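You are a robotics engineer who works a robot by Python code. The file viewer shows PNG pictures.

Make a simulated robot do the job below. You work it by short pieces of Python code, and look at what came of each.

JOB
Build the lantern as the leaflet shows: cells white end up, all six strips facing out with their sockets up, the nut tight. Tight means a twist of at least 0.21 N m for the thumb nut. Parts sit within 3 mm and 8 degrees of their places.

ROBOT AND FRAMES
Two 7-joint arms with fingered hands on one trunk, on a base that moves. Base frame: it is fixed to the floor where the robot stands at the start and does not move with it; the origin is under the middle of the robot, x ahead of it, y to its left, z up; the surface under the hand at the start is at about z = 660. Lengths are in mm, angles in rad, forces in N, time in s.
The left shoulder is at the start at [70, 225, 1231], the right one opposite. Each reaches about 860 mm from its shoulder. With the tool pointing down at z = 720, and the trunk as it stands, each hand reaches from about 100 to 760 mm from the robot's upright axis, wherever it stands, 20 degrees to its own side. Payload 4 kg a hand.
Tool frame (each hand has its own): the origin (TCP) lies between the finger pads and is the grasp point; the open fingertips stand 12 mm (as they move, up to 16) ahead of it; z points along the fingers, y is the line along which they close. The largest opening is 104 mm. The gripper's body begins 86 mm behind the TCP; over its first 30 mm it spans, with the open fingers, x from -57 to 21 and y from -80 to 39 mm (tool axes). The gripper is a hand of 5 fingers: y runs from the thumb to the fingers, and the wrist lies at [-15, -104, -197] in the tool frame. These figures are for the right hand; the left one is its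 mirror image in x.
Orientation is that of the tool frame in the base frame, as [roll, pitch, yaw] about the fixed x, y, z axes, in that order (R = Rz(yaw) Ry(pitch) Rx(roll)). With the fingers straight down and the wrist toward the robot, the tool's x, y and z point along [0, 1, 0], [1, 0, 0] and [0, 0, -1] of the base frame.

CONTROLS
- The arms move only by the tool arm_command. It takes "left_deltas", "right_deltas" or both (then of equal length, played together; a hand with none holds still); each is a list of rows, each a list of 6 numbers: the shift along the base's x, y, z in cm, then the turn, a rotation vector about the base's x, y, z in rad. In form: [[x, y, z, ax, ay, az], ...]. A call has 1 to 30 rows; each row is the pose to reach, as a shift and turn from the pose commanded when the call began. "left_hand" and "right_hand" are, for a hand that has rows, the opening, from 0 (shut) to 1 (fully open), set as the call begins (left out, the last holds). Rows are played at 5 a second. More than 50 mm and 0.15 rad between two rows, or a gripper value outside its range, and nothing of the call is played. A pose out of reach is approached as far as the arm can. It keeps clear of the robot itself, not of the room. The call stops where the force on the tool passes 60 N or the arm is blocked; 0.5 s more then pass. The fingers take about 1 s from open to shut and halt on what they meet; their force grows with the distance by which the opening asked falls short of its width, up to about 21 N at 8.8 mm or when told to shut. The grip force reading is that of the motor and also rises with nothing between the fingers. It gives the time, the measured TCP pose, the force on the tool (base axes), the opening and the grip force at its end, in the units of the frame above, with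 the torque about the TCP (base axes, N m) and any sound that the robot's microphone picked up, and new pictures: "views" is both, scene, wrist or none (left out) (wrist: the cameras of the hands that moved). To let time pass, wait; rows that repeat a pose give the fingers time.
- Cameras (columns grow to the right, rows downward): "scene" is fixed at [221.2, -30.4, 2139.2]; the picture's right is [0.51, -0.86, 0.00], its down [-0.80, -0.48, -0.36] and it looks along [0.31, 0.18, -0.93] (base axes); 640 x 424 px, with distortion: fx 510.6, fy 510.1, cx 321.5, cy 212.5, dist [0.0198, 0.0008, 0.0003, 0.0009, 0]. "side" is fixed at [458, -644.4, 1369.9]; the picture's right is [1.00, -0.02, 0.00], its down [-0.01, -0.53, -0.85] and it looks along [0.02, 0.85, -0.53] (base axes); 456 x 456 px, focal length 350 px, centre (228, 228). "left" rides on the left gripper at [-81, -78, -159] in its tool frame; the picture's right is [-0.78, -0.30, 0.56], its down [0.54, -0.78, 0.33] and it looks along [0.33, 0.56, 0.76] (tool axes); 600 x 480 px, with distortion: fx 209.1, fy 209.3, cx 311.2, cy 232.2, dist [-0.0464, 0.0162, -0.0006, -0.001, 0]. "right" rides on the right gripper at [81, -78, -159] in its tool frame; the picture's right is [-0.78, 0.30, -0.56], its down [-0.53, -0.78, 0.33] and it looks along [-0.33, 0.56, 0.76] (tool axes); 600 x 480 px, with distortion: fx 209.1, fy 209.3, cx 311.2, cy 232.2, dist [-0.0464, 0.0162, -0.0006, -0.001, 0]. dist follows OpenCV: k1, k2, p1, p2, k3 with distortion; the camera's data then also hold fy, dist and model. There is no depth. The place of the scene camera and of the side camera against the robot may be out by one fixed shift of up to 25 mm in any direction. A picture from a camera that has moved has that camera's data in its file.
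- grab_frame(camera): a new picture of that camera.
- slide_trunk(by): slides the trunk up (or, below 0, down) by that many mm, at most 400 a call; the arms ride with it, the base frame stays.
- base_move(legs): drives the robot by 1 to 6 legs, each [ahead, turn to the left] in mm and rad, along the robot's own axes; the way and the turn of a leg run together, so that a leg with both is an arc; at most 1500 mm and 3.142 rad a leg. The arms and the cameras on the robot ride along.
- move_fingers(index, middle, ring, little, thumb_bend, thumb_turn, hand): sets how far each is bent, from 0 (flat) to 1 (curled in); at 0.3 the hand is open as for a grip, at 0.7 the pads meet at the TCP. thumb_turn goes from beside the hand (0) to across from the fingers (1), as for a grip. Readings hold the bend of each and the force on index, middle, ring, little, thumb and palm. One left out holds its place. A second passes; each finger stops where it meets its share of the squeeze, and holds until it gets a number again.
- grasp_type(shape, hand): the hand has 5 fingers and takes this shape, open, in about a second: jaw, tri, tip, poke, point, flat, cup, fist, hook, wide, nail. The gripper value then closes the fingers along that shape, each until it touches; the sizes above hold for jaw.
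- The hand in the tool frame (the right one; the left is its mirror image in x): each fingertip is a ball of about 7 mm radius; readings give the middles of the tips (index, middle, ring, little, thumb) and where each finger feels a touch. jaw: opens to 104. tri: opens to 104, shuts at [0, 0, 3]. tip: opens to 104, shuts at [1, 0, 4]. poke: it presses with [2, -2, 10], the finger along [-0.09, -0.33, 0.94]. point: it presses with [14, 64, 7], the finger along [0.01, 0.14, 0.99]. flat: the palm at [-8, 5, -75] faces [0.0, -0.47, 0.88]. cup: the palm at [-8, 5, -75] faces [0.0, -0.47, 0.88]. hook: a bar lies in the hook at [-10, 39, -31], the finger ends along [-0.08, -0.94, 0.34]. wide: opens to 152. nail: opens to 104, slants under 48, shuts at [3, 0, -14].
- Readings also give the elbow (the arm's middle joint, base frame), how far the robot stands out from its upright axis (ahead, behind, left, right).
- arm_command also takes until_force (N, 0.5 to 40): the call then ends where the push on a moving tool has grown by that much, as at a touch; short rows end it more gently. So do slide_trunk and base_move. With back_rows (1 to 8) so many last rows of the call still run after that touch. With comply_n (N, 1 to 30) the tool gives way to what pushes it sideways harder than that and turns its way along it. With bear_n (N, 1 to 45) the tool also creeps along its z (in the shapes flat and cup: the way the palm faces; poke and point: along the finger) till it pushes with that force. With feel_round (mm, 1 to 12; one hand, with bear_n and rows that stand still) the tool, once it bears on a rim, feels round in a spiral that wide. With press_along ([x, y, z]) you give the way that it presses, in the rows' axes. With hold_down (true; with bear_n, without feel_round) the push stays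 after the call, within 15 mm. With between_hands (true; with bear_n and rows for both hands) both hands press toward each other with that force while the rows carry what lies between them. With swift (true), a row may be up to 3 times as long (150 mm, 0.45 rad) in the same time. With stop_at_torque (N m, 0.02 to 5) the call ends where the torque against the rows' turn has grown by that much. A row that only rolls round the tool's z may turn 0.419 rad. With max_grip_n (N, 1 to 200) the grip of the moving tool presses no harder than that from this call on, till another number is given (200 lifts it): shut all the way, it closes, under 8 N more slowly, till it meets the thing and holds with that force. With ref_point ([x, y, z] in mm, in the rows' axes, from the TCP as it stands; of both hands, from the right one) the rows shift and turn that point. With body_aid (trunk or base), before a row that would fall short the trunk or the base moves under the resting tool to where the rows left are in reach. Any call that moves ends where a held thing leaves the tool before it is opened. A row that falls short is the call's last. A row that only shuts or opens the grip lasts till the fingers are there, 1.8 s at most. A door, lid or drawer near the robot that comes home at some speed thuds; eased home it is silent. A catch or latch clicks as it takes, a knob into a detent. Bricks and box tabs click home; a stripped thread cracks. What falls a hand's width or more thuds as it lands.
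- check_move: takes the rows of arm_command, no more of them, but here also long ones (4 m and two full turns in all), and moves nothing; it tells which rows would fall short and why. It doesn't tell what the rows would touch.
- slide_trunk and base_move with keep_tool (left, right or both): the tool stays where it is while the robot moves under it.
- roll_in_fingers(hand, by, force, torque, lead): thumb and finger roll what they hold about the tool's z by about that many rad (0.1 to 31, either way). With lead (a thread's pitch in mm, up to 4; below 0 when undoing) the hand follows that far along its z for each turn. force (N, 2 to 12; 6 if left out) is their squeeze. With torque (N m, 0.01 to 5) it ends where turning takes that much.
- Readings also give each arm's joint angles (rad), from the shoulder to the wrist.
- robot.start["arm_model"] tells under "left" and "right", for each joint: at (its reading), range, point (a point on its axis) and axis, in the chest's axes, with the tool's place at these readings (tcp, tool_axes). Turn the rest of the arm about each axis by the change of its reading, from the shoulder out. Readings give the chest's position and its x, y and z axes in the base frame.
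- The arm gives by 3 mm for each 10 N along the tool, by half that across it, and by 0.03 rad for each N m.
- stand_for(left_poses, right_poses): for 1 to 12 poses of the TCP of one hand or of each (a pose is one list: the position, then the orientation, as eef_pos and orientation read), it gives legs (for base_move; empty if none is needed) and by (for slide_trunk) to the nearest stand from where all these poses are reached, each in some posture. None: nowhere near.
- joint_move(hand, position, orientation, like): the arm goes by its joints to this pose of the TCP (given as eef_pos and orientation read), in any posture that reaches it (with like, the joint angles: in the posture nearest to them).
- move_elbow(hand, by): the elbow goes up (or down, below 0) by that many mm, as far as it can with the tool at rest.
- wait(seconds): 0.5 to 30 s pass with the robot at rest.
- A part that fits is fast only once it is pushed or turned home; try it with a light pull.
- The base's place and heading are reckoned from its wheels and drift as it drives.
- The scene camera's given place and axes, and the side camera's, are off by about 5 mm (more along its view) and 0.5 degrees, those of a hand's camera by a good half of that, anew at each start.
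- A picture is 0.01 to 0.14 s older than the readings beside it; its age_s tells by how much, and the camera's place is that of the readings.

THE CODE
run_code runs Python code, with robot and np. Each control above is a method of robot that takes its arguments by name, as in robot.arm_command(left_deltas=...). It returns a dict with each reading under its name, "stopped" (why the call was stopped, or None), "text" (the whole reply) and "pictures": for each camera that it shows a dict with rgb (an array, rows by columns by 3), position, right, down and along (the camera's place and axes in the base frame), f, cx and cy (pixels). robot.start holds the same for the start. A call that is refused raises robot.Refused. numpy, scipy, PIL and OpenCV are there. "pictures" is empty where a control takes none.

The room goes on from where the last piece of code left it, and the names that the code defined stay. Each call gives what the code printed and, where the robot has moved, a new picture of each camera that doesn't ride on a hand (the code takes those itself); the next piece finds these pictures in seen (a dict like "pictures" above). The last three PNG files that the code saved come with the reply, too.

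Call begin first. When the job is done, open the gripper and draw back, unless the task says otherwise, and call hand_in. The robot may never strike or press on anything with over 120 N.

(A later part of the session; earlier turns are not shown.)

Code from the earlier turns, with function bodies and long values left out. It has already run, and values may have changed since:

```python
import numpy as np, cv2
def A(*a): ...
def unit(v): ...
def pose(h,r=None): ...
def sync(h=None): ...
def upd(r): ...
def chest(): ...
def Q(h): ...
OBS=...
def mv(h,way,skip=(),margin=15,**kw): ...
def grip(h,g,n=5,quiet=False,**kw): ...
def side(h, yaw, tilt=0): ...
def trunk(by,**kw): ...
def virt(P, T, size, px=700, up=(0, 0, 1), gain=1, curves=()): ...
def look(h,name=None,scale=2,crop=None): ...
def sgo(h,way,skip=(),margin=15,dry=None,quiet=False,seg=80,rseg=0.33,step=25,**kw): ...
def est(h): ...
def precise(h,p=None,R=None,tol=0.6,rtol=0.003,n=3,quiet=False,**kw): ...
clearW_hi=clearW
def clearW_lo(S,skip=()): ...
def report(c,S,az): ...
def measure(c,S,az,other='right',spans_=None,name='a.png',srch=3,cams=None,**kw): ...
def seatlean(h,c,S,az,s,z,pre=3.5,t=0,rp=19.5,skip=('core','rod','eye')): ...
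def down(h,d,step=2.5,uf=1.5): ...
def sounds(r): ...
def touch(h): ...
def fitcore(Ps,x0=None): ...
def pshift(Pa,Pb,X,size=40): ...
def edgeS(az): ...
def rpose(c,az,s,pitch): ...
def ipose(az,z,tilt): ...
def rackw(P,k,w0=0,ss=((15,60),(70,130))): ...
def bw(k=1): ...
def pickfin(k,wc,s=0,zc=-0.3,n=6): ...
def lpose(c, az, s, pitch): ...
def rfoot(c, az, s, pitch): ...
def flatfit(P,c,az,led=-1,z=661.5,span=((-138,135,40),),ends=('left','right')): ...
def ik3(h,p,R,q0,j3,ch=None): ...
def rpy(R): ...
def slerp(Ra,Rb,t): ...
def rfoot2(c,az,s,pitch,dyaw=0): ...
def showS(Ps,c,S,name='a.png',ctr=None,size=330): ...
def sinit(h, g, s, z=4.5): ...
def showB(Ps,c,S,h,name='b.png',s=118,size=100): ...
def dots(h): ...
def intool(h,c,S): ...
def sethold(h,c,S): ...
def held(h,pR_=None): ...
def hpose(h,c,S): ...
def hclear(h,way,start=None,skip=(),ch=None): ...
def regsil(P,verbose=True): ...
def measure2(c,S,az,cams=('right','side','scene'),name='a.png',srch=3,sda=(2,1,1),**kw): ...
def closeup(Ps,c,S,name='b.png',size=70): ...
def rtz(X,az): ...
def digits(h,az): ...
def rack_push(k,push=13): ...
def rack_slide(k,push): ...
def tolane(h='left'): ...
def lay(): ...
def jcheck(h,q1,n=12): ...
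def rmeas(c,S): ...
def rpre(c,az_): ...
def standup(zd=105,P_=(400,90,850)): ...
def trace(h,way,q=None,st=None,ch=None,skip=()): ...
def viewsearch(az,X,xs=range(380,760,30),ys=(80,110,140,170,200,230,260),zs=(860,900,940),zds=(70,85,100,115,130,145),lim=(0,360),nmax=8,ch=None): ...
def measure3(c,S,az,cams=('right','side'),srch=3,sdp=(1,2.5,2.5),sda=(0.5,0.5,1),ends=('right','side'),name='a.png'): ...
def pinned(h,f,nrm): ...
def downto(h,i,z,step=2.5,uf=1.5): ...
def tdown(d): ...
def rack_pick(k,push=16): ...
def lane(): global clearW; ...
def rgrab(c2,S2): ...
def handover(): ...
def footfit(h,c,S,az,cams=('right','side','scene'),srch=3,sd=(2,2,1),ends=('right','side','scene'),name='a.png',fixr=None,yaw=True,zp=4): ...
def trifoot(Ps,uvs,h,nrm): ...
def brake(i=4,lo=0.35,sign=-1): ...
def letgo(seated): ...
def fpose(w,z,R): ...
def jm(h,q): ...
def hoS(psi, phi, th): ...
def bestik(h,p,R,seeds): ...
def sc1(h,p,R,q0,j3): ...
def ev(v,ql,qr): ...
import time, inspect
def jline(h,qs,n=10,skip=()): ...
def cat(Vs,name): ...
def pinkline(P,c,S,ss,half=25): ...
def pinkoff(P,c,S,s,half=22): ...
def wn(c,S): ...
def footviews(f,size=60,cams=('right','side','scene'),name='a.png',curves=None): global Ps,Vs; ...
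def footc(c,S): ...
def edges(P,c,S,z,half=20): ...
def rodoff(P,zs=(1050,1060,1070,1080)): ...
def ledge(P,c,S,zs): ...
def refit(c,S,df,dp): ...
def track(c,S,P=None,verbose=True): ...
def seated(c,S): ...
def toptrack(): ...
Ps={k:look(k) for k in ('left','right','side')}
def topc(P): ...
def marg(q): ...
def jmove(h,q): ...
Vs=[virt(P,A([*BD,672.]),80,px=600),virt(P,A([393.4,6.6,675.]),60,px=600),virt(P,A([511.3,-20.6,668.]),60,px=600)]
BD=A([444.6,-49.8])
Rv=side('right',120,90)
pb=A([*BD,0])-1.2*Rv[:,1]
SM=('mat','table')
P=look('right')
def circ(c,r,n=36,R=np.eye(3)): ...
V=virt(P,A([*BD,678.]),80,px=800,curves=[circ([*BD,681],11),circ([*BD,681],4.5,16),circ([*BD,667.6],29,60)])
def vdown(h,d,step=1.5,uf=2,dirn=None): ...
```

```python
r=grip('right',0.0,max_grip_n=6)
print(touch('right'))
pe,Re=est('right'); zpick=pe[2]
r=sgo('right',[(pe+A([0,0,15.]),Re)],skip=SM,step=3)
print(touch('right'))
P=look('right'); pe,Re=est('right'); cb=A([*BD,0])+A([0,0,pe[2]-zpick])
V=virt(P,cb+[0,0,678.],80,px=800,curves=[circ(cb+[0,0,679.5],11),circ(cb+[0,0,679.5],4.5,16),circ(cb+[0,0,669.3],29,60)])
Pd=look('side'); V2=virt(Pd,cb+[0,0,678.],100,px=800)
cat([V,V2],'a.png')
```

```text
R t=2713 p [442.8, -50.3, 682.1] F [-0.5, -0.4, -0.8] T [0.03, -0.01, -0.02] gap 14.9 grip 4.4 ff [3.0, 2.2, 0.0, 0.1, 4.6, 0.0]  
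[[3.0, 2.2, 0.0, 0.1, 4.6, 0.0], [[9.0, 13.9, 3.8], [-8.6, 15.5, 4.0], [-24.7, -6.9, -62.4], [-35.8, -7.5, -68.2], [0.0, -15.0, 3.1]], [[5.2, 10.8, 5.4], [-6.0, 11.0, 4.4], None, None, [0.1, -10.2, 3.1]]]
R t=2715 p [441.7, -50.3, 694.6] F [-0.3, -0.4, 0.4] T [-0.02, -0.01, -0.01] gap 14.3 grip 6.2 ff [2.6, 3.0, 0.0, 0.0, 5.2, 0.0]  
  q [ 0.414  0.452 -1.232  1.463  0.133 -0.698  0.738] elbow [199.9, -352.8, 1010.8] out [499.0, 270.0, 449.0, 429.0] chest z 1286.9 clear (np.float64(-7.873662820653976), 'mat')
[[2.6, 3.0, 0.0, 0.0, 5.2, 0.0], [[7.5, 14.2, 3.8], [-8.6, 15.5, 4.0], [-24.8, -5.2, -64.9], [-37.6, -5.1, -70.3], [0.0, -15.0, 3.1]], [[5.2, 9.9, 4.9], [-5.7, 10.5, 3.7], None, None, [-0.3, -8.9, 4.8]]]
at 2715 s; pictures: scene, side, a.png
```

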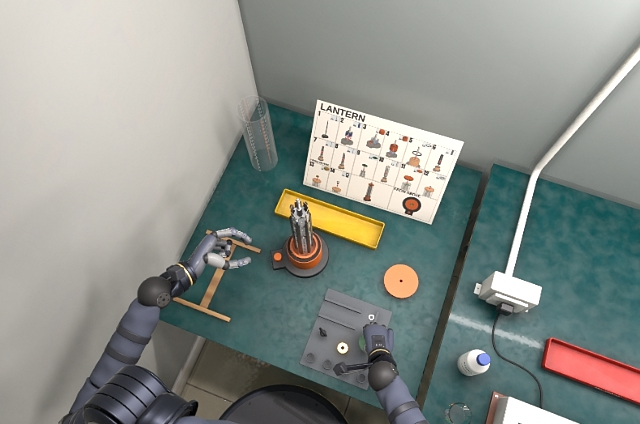

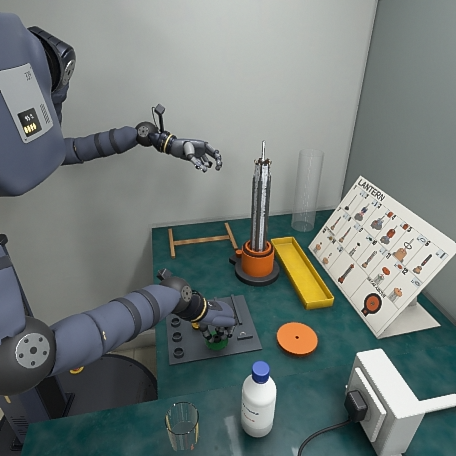

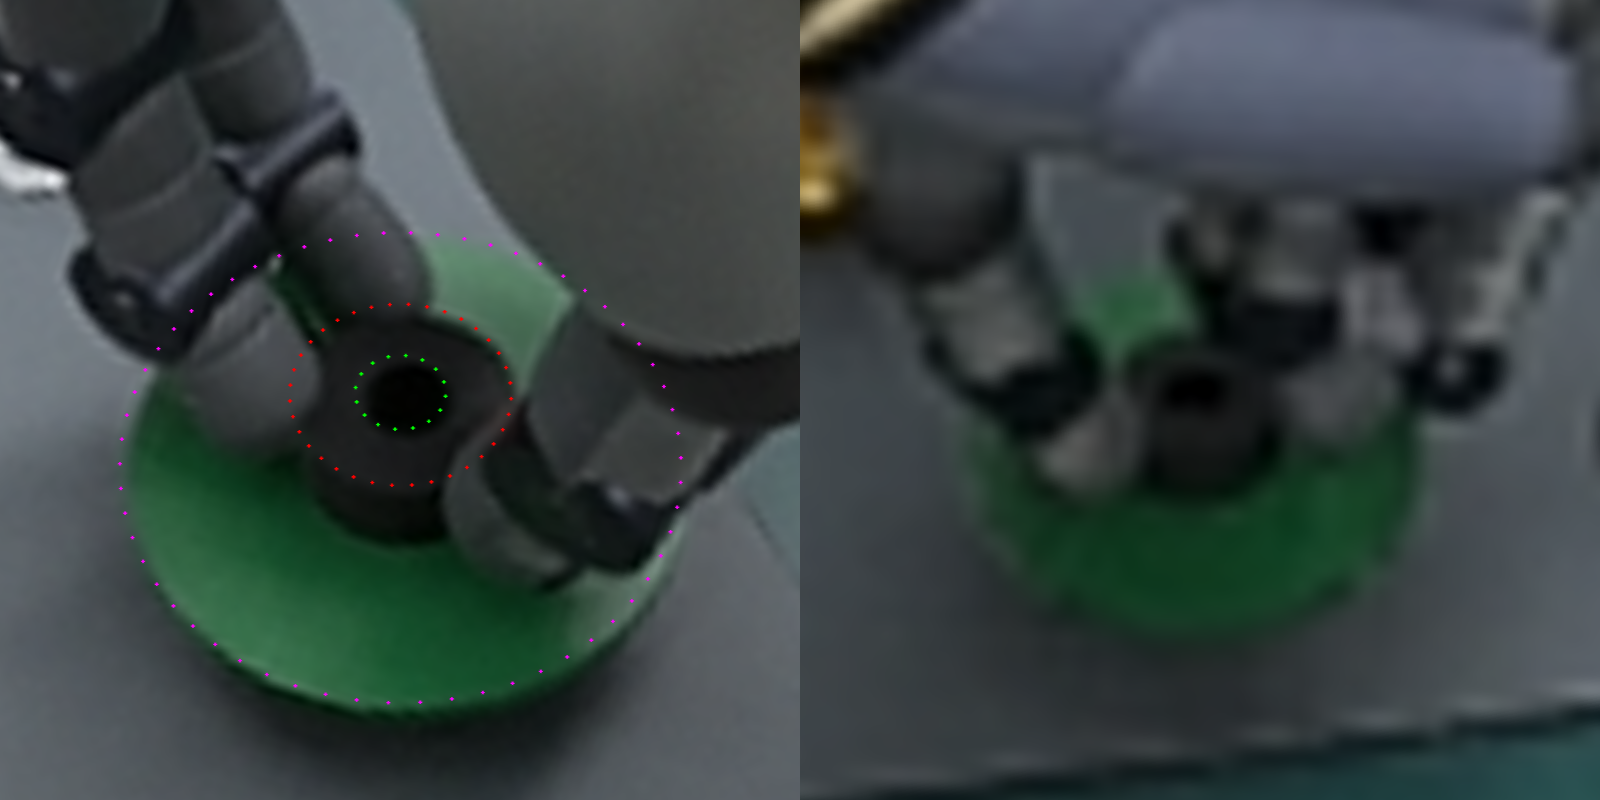

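```python
AX=A([571.8,241.4])
r=sgo('right',[(A([445,-50,780.]),Rv)],skip=SM,step=15)
clearW=clearW_lo
r=trunk(1330-chest()[0][2])
R140=side('right',140,90)
w=[(A([480,0,1000.]),side('right',125,90)),(A([530,110,1150.]),side('right',135,90)),(A([*AX,1150.]),R140)]
trace('right',w)
o=sgo('right',w,dry=(Q('right'),pose('right'),None)); print(o[3:])
```

```text
R t=2717 p [445.1, -48.4, 777.5] F [0.1, -0.6, 0.1] T [0.01, -0.03, -0.01] gap 14.3 grip 6.0 ff [2.7, 3.0, 0.0, 0.1, 5.3, 0.0]  
  q [ 0.459  0.538 -1.189  1.747  0.211 -0.92   0.721] elbow [202.0, -379.0, 1026.3] out [500.0, 270.0, 449.0, 452.0] chest z 1286.9 clear (np.float64(74.98321817321676), 'mat')
trunk [1.7, -0.2, 1327.8] None
[453. -38. 856.] zd -2 [ 0.53  0.54 -1.2   1.82  0.28 -1.02  0.71] 0.000 [156. 155.]
[460. -29. 892.] zd -1 [ 0.59  0.53 -1.18  1.88  0.35 -1.1   0.69] 0.000 [159. 163.]
[467. -19. 928.] zd -1 [ 0.66  0.51 -1.16  1.92  0.42 -1.18  0.67] 0.000 [164. 171.]
[473. -10. 964.] zd -0 [ 0.72  0.48 -1.14  1.95  0.49 -1.26  0.65] 0.000 [172. 179.]
[ 480.    0. 1000.] zd 125 [ 0.79  0.45 -1.11  1.97  0.56 -1.33  0.64] 0.000 [182. 187.]
[ 490.   22. 1030.] zd 127 [ 0.87  0.38 -1.1   1.93  0.62 -1.38  0.61] 0.000 [190. 195.]
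[ 500.   44. 1060.] zd 129 [ 0.95  0.31 -1.08  1.88  0.68 -1.42  0.58] 0.000 [190. 204.]
[ 510.   66. 1090.] zd 131 [ 1.02  0.24 -1.06  1.81  0.73 -1.46  0.55] 0.000 [190. 209.]
[ 520.   88. 1120.] zd 133 [ 1.09  0.16 -1.04  1.73  0.79 -1.48  0.51] 0.000 [190. 209.]
[ 530.  110. 1150.] zd 135 [ 1.17  0.09 -1.02  1.63  0.84 -1.49  0.46] 0.000 [189. 209.]
[ 540.  143. 1150.] zd 136 [ 1.2  -0.   -1.04  1.5   0.83 -1.45  0.43] 0.000 [185. 202.]
[ 551.  176. 1150.] zd 138 [ 1.23 -0.09 -1.05  1.35  0.83 -1.4   0.38] 0.000 [180. 196.]
[ 561.  209. 1150.] zd 139 [ 1.27 -0.19 -1.06  1.18  0.83 -1.34  0.33] 0.000 [175. 189.]
[ 572.  241. 1150.] zd 140 [ 1.31 -0.31 -1.05  0.98  0.85 -1.27  0.25] 0.000 [169. 182.]
dry [ 572.  241. 1150.] (46.2, 'rod') 0.0 elbow moves [] [ 1.31 -0.31 -1.05  0.98  0.85 -1.27  0.25] elbow [ 373. -109. 1258.] arm/body 169 181
((46.2, 'rod'), 0.0001)
at 2718 s; pictures: scene, side
```

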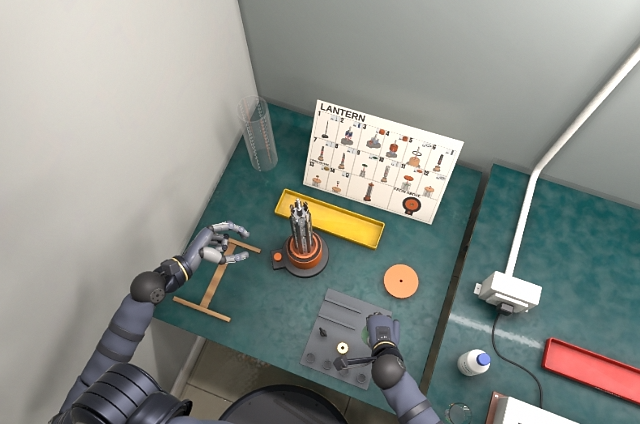

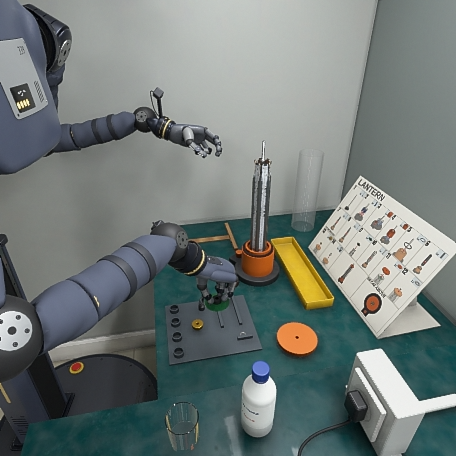

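```python
r=sgo('right',w[:1],step=20); r=sgo('right',w[1:2],step=20)
print(touch('right')[0])
r=robot.move_elbow(hand='right',by=60); upd(r); sync('right'); print(np.round(Q('right'),2))
r=sgo('right',[(A([*AX,1135.])-1.0*R140[:,1],R140)],step=20)
print(touch('right'))
```

```text
R t=2722 p [478.6, -1.3, 1000.3] F [0.2, -0.2, 0.6] T [0.02, 0.0, 0.0] gap 14.3 grip 5.4 ff [2.8, 3.5, 0.1, 0.0, 5.3, 0.0]  
  q [ 0.789  0.454 -1.114  1.965  0.555 -1.326  0.635] elbow [291.7, -354.4, 1124.2] out [533.0, 270.0, 449.0, 426.0] chest z 1331.4 clear (np.float64(182.44945149032756), 'core')
R t=2726 p [528.3, 111.0, 1151.6] F [-0.3, -0.8, 0.5] T [0.0, 0.01, -0.02] gap 14.3 grip 5.6 ff [2.8, 3.4, 0.0, 0.0, 5.4, 0.0]  
  q [ 1.168  0.093 -1.025  1.628  0.836 -1.489  0.463] elbow [377.8, -237.5, 1211.1] out [589.0, 270.0, 450.0, 308.0] chest z 1331.5 clear (np.float64(119.16587317211233), 'rod')
[2.8, 3.4, 0.0, 0.0, 5.4, 0.0]
[ 1.35  0.18 -1.27  1.63  1.   -1.31  0.6 ]
R t=2729 p [572.9, 239.6, 1134.7] F [-0.1, 0.1, 0.8] T [-0.02, 0.02, -0.05] gap 14.3 grip 6.0 ff [2.7, 3.5, 0.0, 0.0, 5.2, 0.1]  
  q [ 1.513 -0.223 -1.461  0.981  1.234 -1.028  0.382] elbow [386.9, -133.0, 1309.9] out [636.0, 270.0, 449.0, 308.0] chest z 1327.2 clear (np.float64(30.804655152988694), 'rod')
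[[2.7, 3.5, 0.0, 0.0, 5.2, 0.1], [[7.5, 14.2, 3.8], [-8.6, 15.5, 4.0], [-25.5, -3.7, -64.8], [-37.4, -4.9, -70.2], [0.0, -15.0, 3.1]], [[5.1, 10.3, 3.9], [-4.6, 10.9, 4.0], None, None, [0.4, -9.3, 2.9]]]
at 2729 s; pictures: scene, side
```

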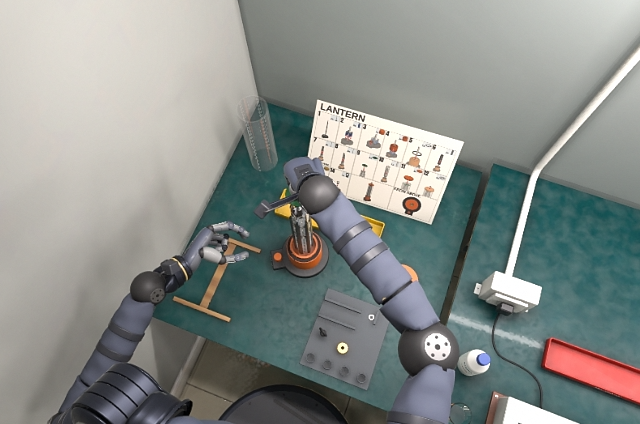

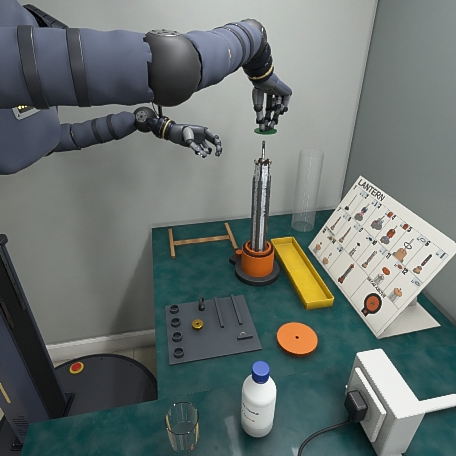

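```python
wL=[(A([480,205,975.]),side('left',-48,0))]
trace('left',wL)
r=sgo('left',wL)
precise('right',A([*AX,1115.])-1.0*R140[:,1],R140,skip=('rod',))
def boardc(h='right'):
    pe,Re=est(h); return pe+Re@A([0,1.0,0]),Re
def bviews(name='a.png',size=90,zc=1095,cams=('left','side','right')):
    global Ps,Vs
    Ps={k:look(k) for k in cams}
    c,Re=boardc()
    cur=[circ(c+12.6*Re[:,2],29,48,Re),circ(c+15.5*Re[:,2],4.5,16,Re),A([[*AX,z] for z in np.arange(1044,1092.1,4)])]
    Vs=[virt(P,A([*AX,zc]),size,px=640,curves=cur) for P in Ps.values()]; cat(Vs,name)
bviews()
```

```text
[ 447.  269. 1020.] zd -52 [-0.5   0.33  0.27  2.12  1.14 -0.45  0.64] 0.000 [ 86. 137.]
[464. 237. 997.] zd -50 [-0.47  0.38  0.06  1.99  1.47 -0.14  0.37] 0.000 [ 78. 147.]
[480. 205. 975.] zd -48 [-0.36 -0.02  0.2   1.83  1.87 -0.4  -0.27] 0.000 [57. 29.]
L t=2732 p [478.2, 206.2, 974.8] F [-0.2, -1.2, -1.0] T [-0.02, -0.05, 0.01] gap 32.1 grip 0.2 ff [0.1, 0.1, 0.1, 0.0, 0.0, 0.0]  
  q [-0.37  -0.019  0.192  1.824  1.892 -0.401 -0.293] elbow [-30.5, 222.4, 1019.0] out [635.0, 270.0, 335.0, 308.0] chest z 1330.8 clear (np.float64(40.47919110316393), 'core')
precise right 2 [ 571.2  240.6 1115. ] err [ 0.6  -0.25  0.41] [-0.11 -0.13 -0.03]
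at 2734 s; pictures: scene, side, a.png
```

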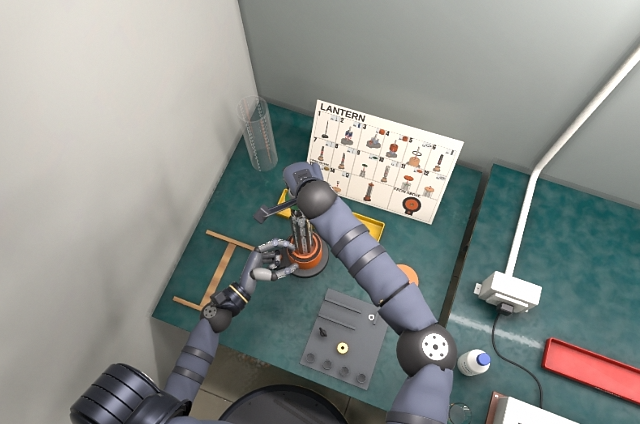

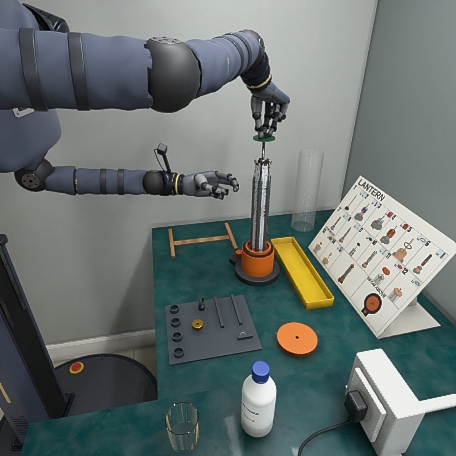

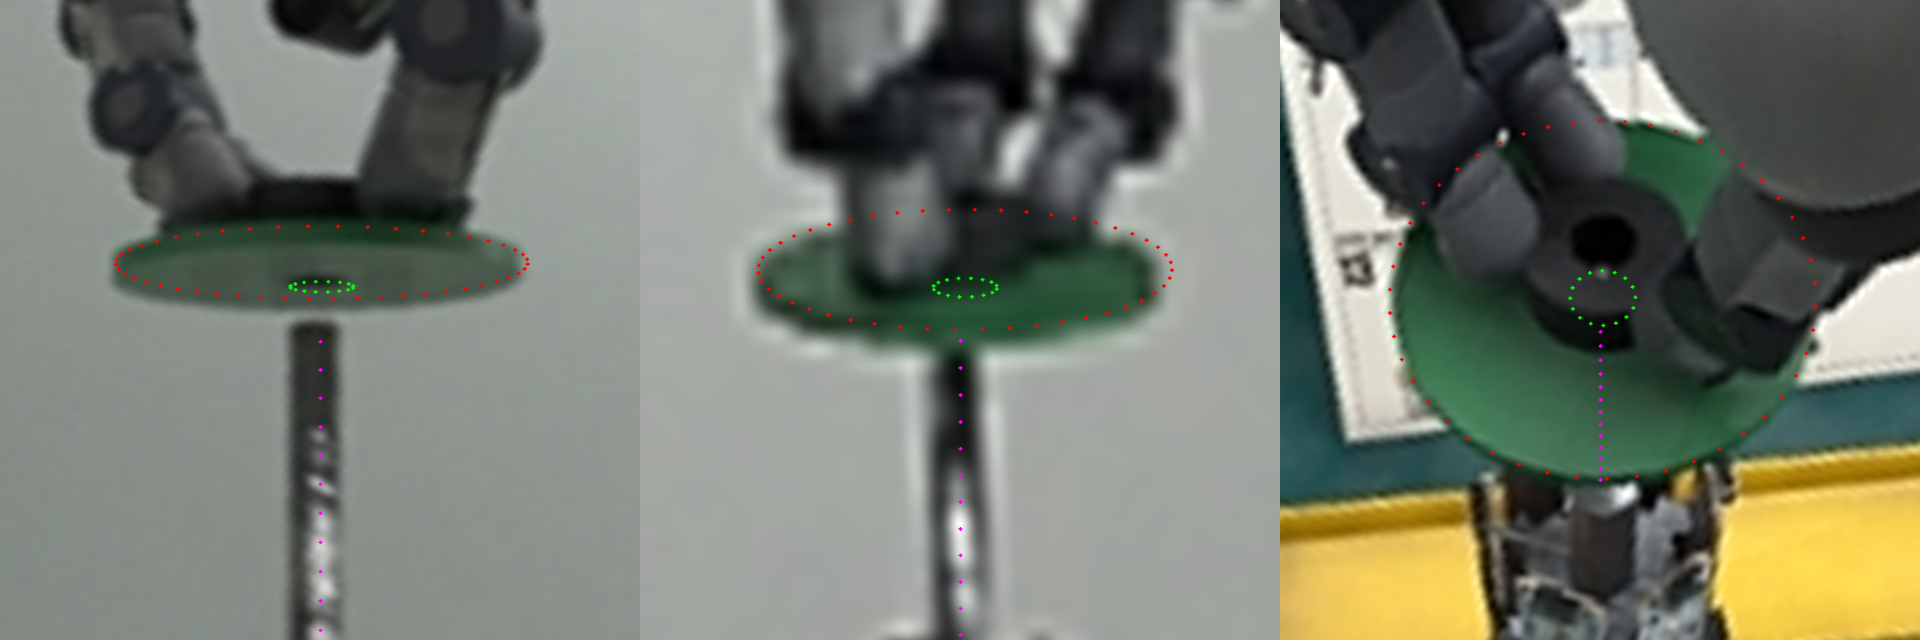

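```python
def nudge(h,d,skip=('rod','tops','core','tube')):
    pe,Re=est(h); precise(h,pe+A(d),Re,tol=0.35,skip=skip,quiet=False)
pe0,Re0=est('right')
precise('right',pe0+A([0,0.5,-3.]),R140,tol=0.35,skip=('rod',))
bviews()
r=vdown('right',10,step=1.0,uf=1.5)
print(touch('right'))
bviews('b.png')
```

```text
precise right 2 [ 571.8  240.9 1112.4] err [-0.15  0.13 -0.82] [-0.1  -0.1  -0.01]
vdown [ 572.4  240.3 1102.8] F [0.2, 0.2, 0.5] ff [3.2, 3.1, 0.1, 0.1, 5.8, 0.0] None []
[[3.2, 3.1, 0.1, 0.1, 5.8, 0.0], [[7.5, 14.2, 3.8], [-8.6, 15.5, 4.0], [-25.5, -3.7, -64.8], [-37.4, -4.9, -70.2], [0.0, -15.0, 3.1]], [[5.0, 9.0, 3.9], [-5.2, 10.7, 3.9], None, None, [0.0, -10.3, 4.0]]]
at 2740 s; pictures: scene, side, a.png, b.png
```

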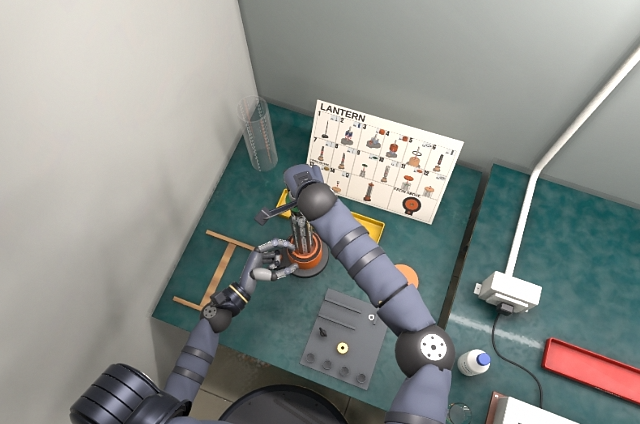

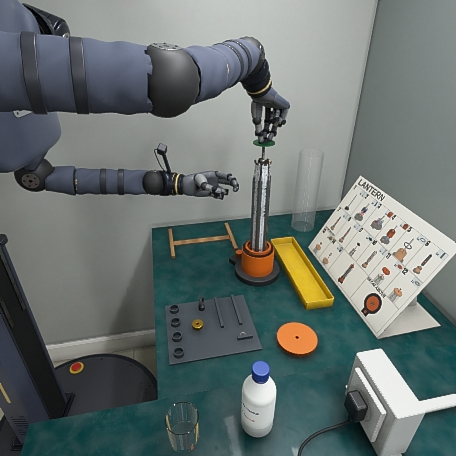

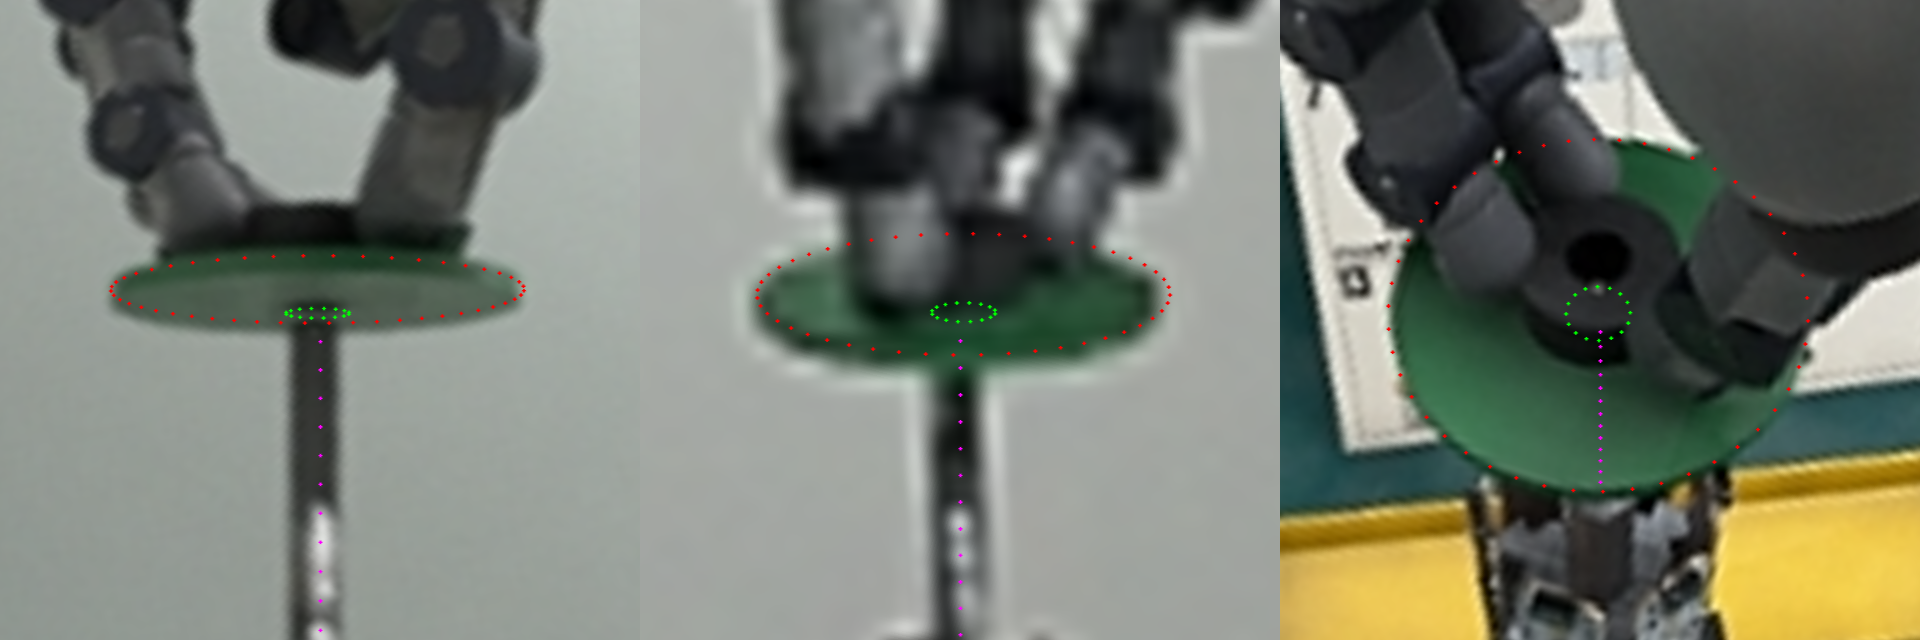

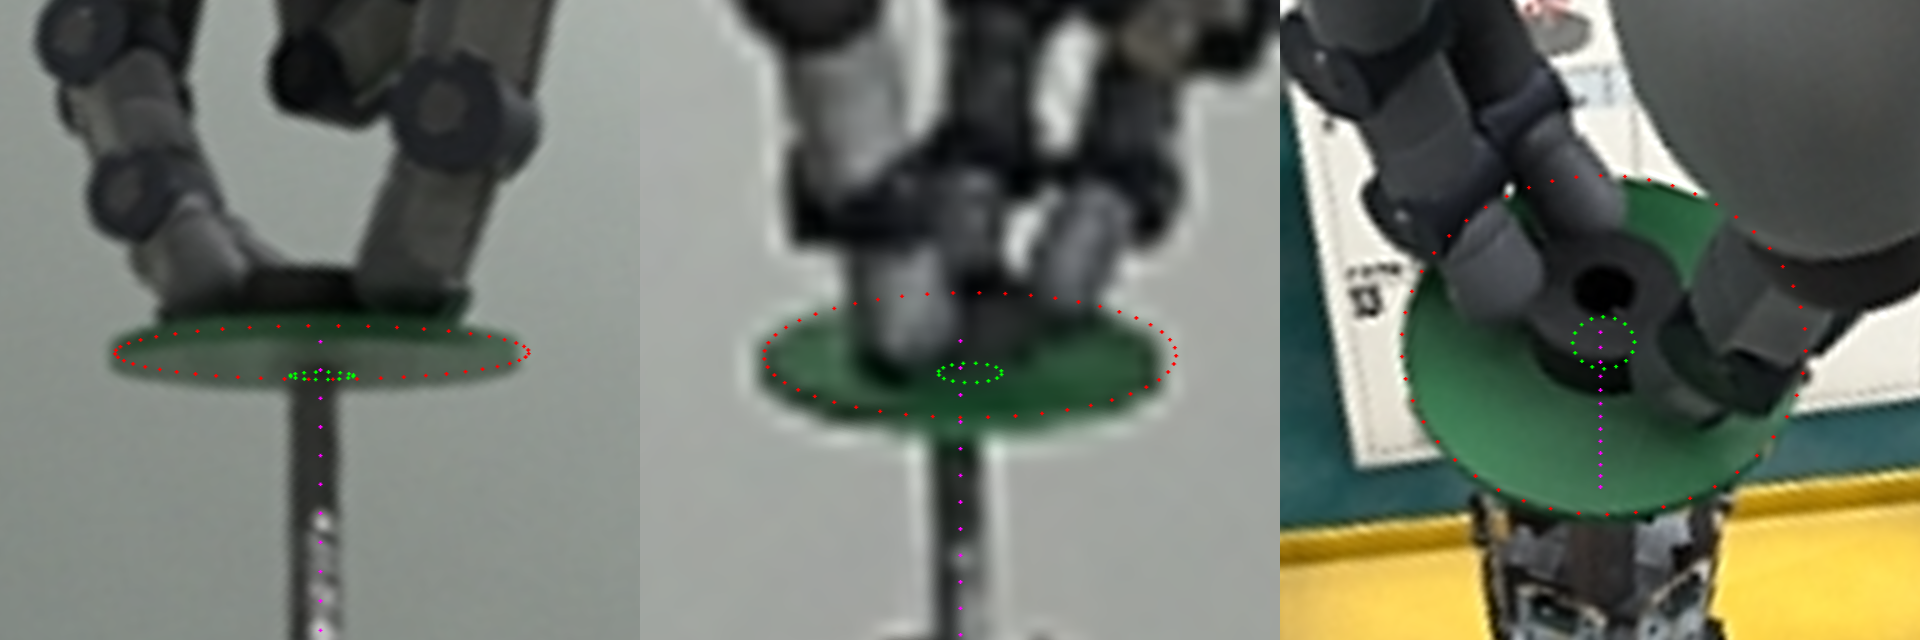

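```python
SK2=('rod','tops','core')
for z in (1090,1075,1064):
    r=sgo('right',[(A([571.4,240.9,z]),R140)],skip=SK2,step=2.5,until_force=2.5,quiet=True)
    print(np.round(est('right')[0],1),r['right_ft_force'],r['right_finger forces'],r['stopped'])
    if r['stopped']: break
if not r['stopped']:
    r=vdown('right',12,step=0.8,uf=1.5)
print(touch('right'))
bviews(zc=1055)
```

```text
Traceback (most recent call last):
  File "code511", line 4, in <module>
    print(np.round(est('right')[0],1),r['right_ft_force'],r['right_finger forces'],r['stopped'])
                                      ~^^^^^^^^^^^^^^^^^^
TypeError: 'NoneType' object is not subscriptable
at 2741 s; pictures: scene, side
```

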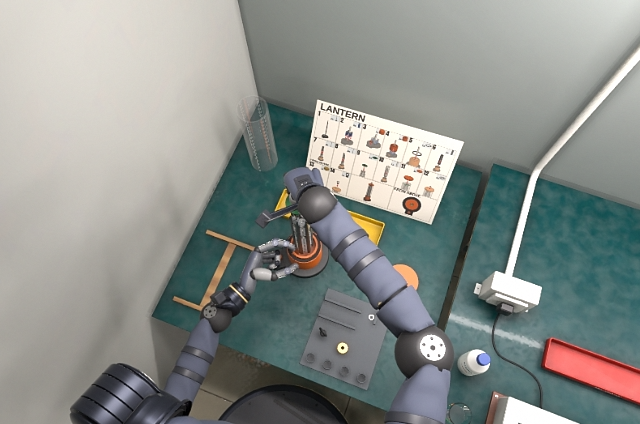

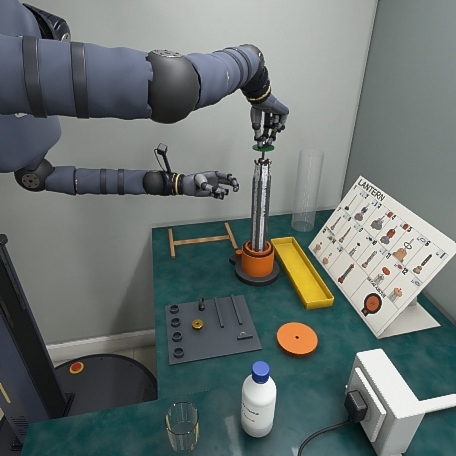

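```python
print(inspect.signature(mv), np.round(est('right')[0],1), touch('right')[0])
for z in (1075,1064):
    r=mv('right',(A([571.4,240.9,z]),R140),skip=SK2,step=2.5,until_force=2.5,quiet=True)
    print(np.round(est('right')[0],1),r['right_ft_force'],r['right_finger forces'],r['stopped'])
    if r['stopped']: break
if not r['stopped']:
    r=vdown('right',12,step=0.8,uf=1.5)
print(touch('right'))
bviews(zc=1055)
```

```text
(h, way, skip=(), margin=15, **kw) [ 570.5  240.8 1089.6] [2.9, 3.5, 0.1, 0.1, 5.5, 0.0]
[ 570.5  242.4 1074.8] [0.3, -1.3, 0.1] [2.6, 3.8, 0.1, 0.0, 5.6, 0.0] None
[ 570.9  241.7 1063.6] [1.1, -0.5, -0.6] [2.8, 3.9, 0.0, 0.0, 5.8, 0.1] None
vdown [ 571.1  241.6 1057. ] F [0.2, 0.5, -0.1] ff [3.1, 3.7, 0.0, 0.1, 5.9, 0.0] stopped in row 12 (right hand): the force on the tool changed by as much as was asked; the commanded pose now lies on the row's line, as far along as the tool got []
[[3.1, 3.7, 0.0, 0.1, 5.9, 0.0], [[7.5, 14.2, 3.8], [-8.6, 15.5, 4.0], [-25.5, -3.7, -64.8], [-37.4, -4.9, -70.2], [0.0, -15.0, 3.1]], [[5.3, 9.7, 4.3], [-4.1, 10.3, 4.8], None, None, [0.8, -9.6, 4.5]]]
at 2747 s; pictures: scene, side, a.png
```

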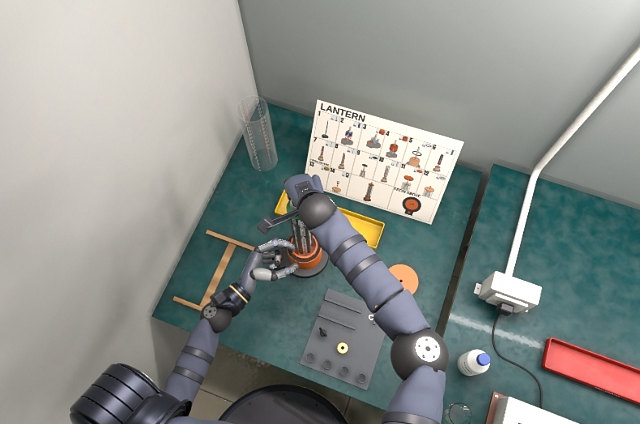

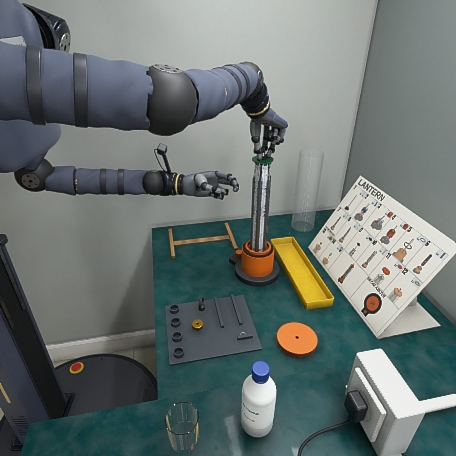

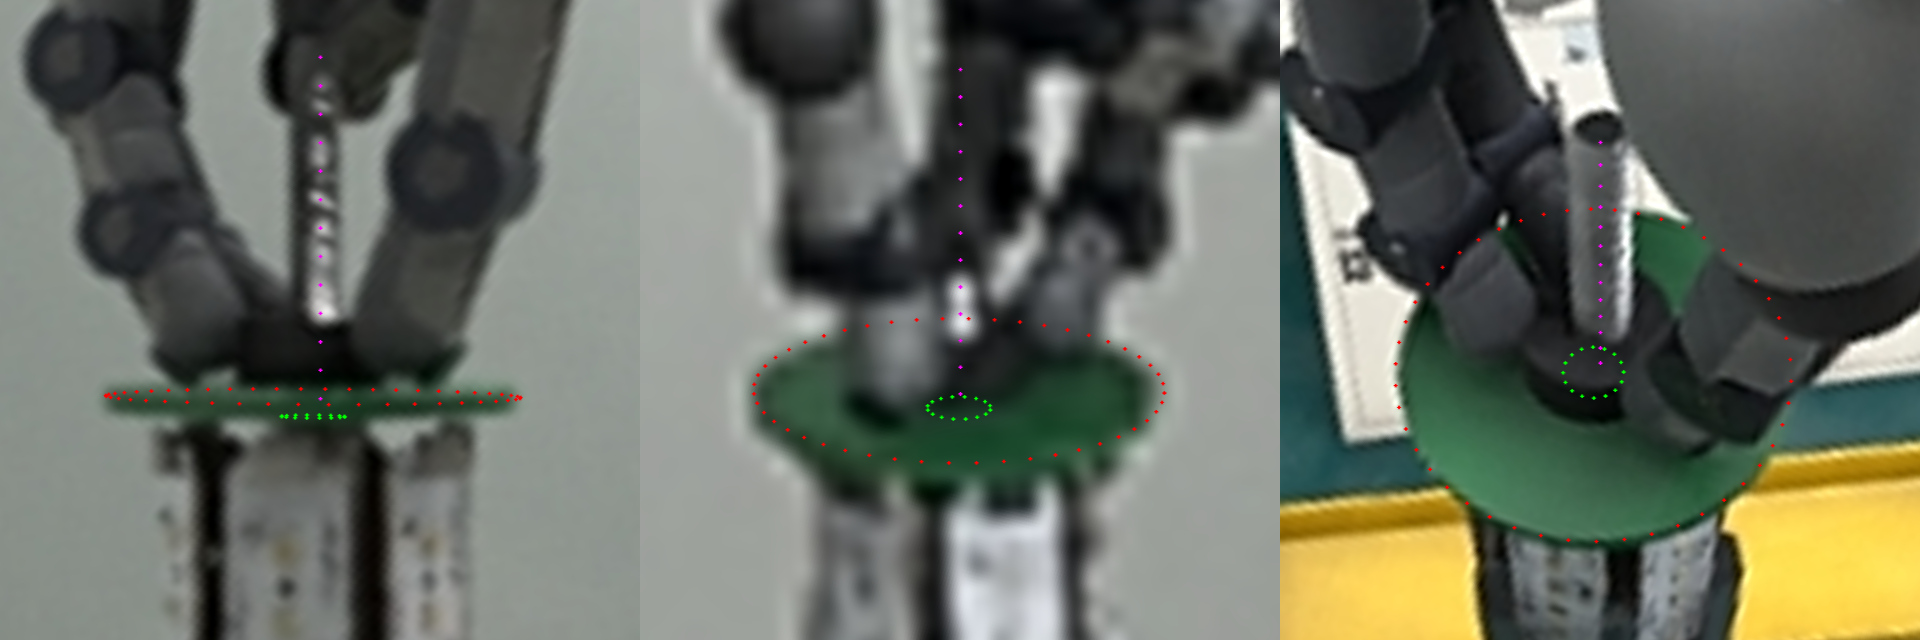

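```python
r=vdown('right',4,step=0.5,uf=4)
r=robot.wait(seconds=0.6); upd(r); print(r['right_mean force'],est('right')[0])
r=grip('right',0.32); print(sounds(r))
pe,Re=est('right')
r=mv('right',(A([571.2,240.7,1125.]),R140),skip=SK2,step=8,until_force=3)
Ps={k:look(k) for k in ('left','side','right')}
Vs=[virt(P,A([*AX,1055]),90,px=640) for P in Ps.values()]; cat(Vs,'a.png')
```

```text
vdown [ 570.8  241.1 1057. ] F [0.9, -0.4, 0.5] ff [3.4, 3.9, 0.1, 0.1, 5.7, 0.0] stopped in row 6 (right hand): the force on the tool changed by as much as was asked; the commanded pose now lies on the row's line, as far along as the tool got []
[0.06, 0.2, 1.14] [ 570.783  241.148 1056.945]
R t=2751 p [570.5, 241.3, 1056.1] F [0.0, -0.2, 0.1] T [0.02, 0.02, -0.03] gap 32.5 grip 0.0 ff [0.0, 0.0, 0.0, 0.1, 0.1, 0.0]  
[]
R t=2754 p [571.9, 241.6, 1126.9] F [0.1, 0.3, -0.6] T [0.0, -0.01, -0.02] gap 32.5 grip 0.2 ff [0.1, 0.1, 0.1, 0.1, 0.0, 0.0]
at 2754 s; pictures: scene, side, a.png
```

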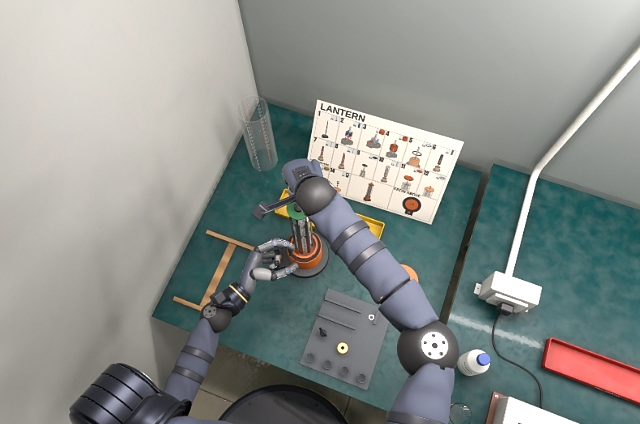

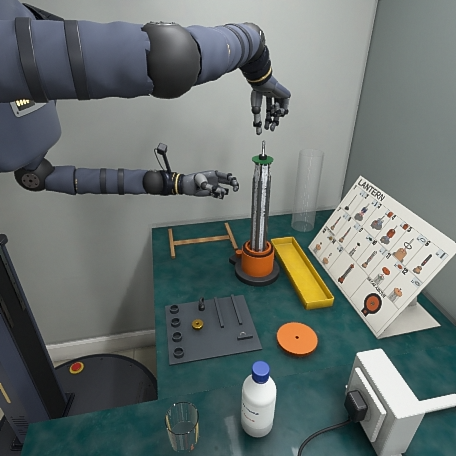

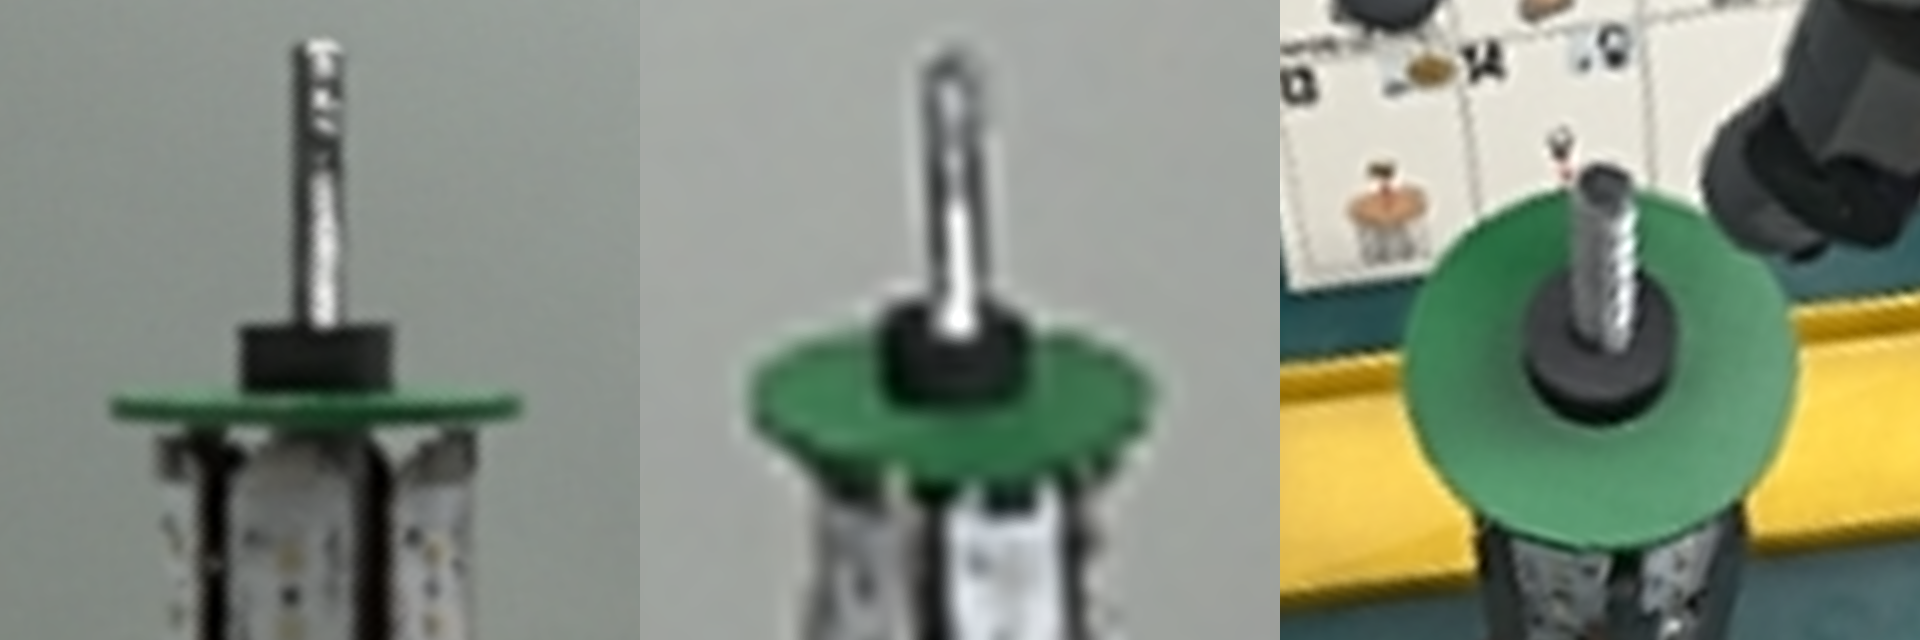

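```python
OBS['board']=(A([*AX]),30,1056)
OBS['rod']=(A([*AX]),6,1095)
sgo('right',[(A([560,200,1160.]),R140)],skip=('rod',))
sgo('right',[(A([500,-40,1130.]),side('right',120,90))])
TB=A([771.8,528.6])
Rt=side('left',5,5)
wT=[(A([475,215,1100.]),side('left',-48,10)),(A([505,205,1175.]),side('left',-48,15)),(A([560,215,1220.]),side('left',-20,12)),(A([610,320,1210.]),Rt),(A([680,500,1130.]),Rt)]
trace('left',wT)
o=sgo('left',wT,dry=(Q('left'),pose('left'),None)); print(o[3:])
```

```text
R t=2755 p [560.1, 201.0, 1161.5] F [-0.4, -0.8, -0.7] T [-0.02, -0.04, -0.02] gap 32.5 grip 0.0 ff [0.0, 0.1, 0.1, 0.1, 0.1, 0.0]  
  q [ 1.585 -0.079 -1.501  1.206  1.276 -1.054  0.478] elbow [398.2, -177.4, 1339.2] out [623.0, 270.0, 334.0, 308.0] chest z 1331.4 clear (np.float64(55.54307338114947), 'rod')
R t=2760 p [497.9, -39.9, 1130.7] F [0.4, 0.1, 0.0] T [-0.03, 0.01, 0.03] gap 32.5 grip 0.1 ff [0.0, 0.0, 0.0, 0.0, 0.0, 0.0]  
  q [ 1.532  0.646 -1.543  2.058  1.016 -1.194  0.981] elbow [343.7, -407.6, 1325.9] out [559.0, 270.0, 334.0, 471.0] chest z 1332.2 clear (np.float64(210.92160876824312), 'column')
[ 478.  208. 1017.] zd -48 [-0.41  0.24  0.03  1.99  1.39 -0.13  0.37] 0.000 [112. 106.]
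[ 477.  212. 1058.] zd -48 [-0.38  0.01  0.22  2.16  0.98 -0.48  0.64] 0.000 [68. 39.]
[ 475.  215. 1100.] zd -48 [-0.31 -0.06  0.29  2.3   0.78 -0.71  0.79] 0.000 [51. 21.]
[ 490.  210. 1138.] zd -48 [-0.18 -0.09  0.29  2.38  0.61 -0.92  0.91] 0.001 [61. 17.]
[ 505.  205. 1175.] zd -48 [-0.02 -0.08  0.27  2.42  0.48 -1.12  1.01] 0.000 [98. 19.]
[ 523.  208. 1190.] zd -39 [ 0.03 -0.22  0.21  2.43  0.19 -1.09  1.07] 0.000 [ 89. -19.]
[ 542.  212. 1205.] zd -29 [ 0.09 -0.34  0.14  2.4  -0.11 -1.03  1.15] 0.000 [ 95. -41.]
[ 560.  215. 1220.] zd -20 [ 0.14 -0.34  0.01  2.34 -0.45 -1.01  1.39] 0.001 [104. -42.]
[ 577.  250. 1217.] zd -12 [ 0.17 -0.34  0.05  2.25 -0.61 -0.91  1.54] 0.000 [107. -38.]
[ 593.  285. 1213.] zd -3 [ 0.22 -0.34  0.1   2.15 -0.79 -0.84  1.73] 0.000 [111. -28.]
[ 610.  320. 1210.] zd 5 [ 0.29 -0.34  0.16  2.02 -1.01 -0.8   1.94] 0.000 [116. -10.]
[ 624.  356. 1194.] zd 5 [ 0.32 -0.26  0.23  1.95 -0.92 -0.76  1.95] 0.000 [117.   2.]
[ 638.  392. 1178.] zd 5 [ 0.34 -0.18  0.3   1.87 -0.84 -0.71  1.97] 0.000 [99. 20.]
[ 652.  428. 1162.] zd 5 [ 0.37 -0.1   0.35  1.77 -0.79 -0.65  1.99] 0.000 [91. 42.]
[ 666.  464. 1146.] zd 5 [ 0.4  -0.02  0.39  1.65 -0.75 -0.58  2.02] 0.000 [94. 65.]
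[ 680.  500. 1130.] zd 5 [ 0.44  0.05  0.43  1.51 -0.73 -0.5   2.06] 0.000 [102.  90.]
dry [ 680.  500. 1130.] (37.8, 'board') 0.001 elbow moves [15, -9, -4] [ 0.37  0.26  0.19  1.51 -0.76 -0.66  2.37] elbow [ 202.  312. 1043.] arm/body 102 131
((37.8, 'board'), 0.0009)
at 2759 s; pictures: scene, side
```

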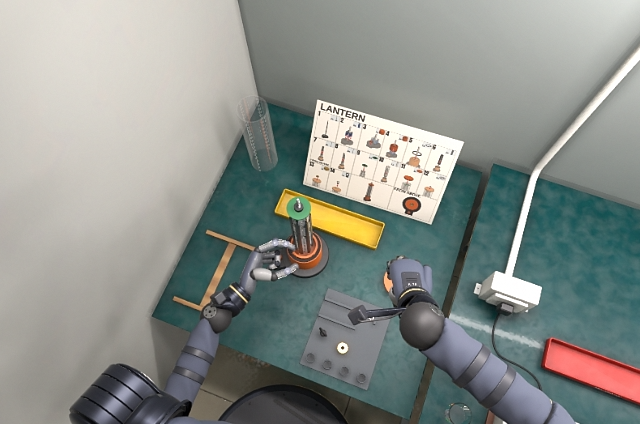

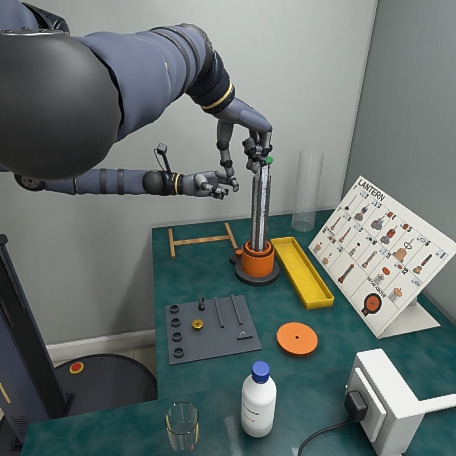

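```python
r=robot.move_elbow(hand='right',by=-120); upd(r); sync('right'); print(np.round(Q('right'),2),r['right_elbow'])
sgo('left',[(A([465,220,1060.]),side('left',-48,10))])
sgo('left',wT[1:2])
```

```text
[ 1.11  0.54 -1.05  2.05  0.86 -1.51  0.74] [336.2, -383.0, 1213.8]
Traceback (most recent call last):
  File "code515", line 2, in <module>
    sgo('left',[(A([465,220,1060.]),side('left',-48,10))])
    ~~~^^^^^^^^^^^^^^^^^^^^^^^^^^^^^^^^^^^^^^^^^^^^^^^^^^^
  File "code71", line 48, in sgo
    if c<(32 if h=='left' else margin): raise RuntimeError('arm clearance %.0f'%c)
                                        ^^^^^^^^^^^^^^^^^^^^^^^^^^^^^^^^^^^^^^^^^^
RuntimeError: arm clearance -39
at 2762 s; pictures: scene, side
```

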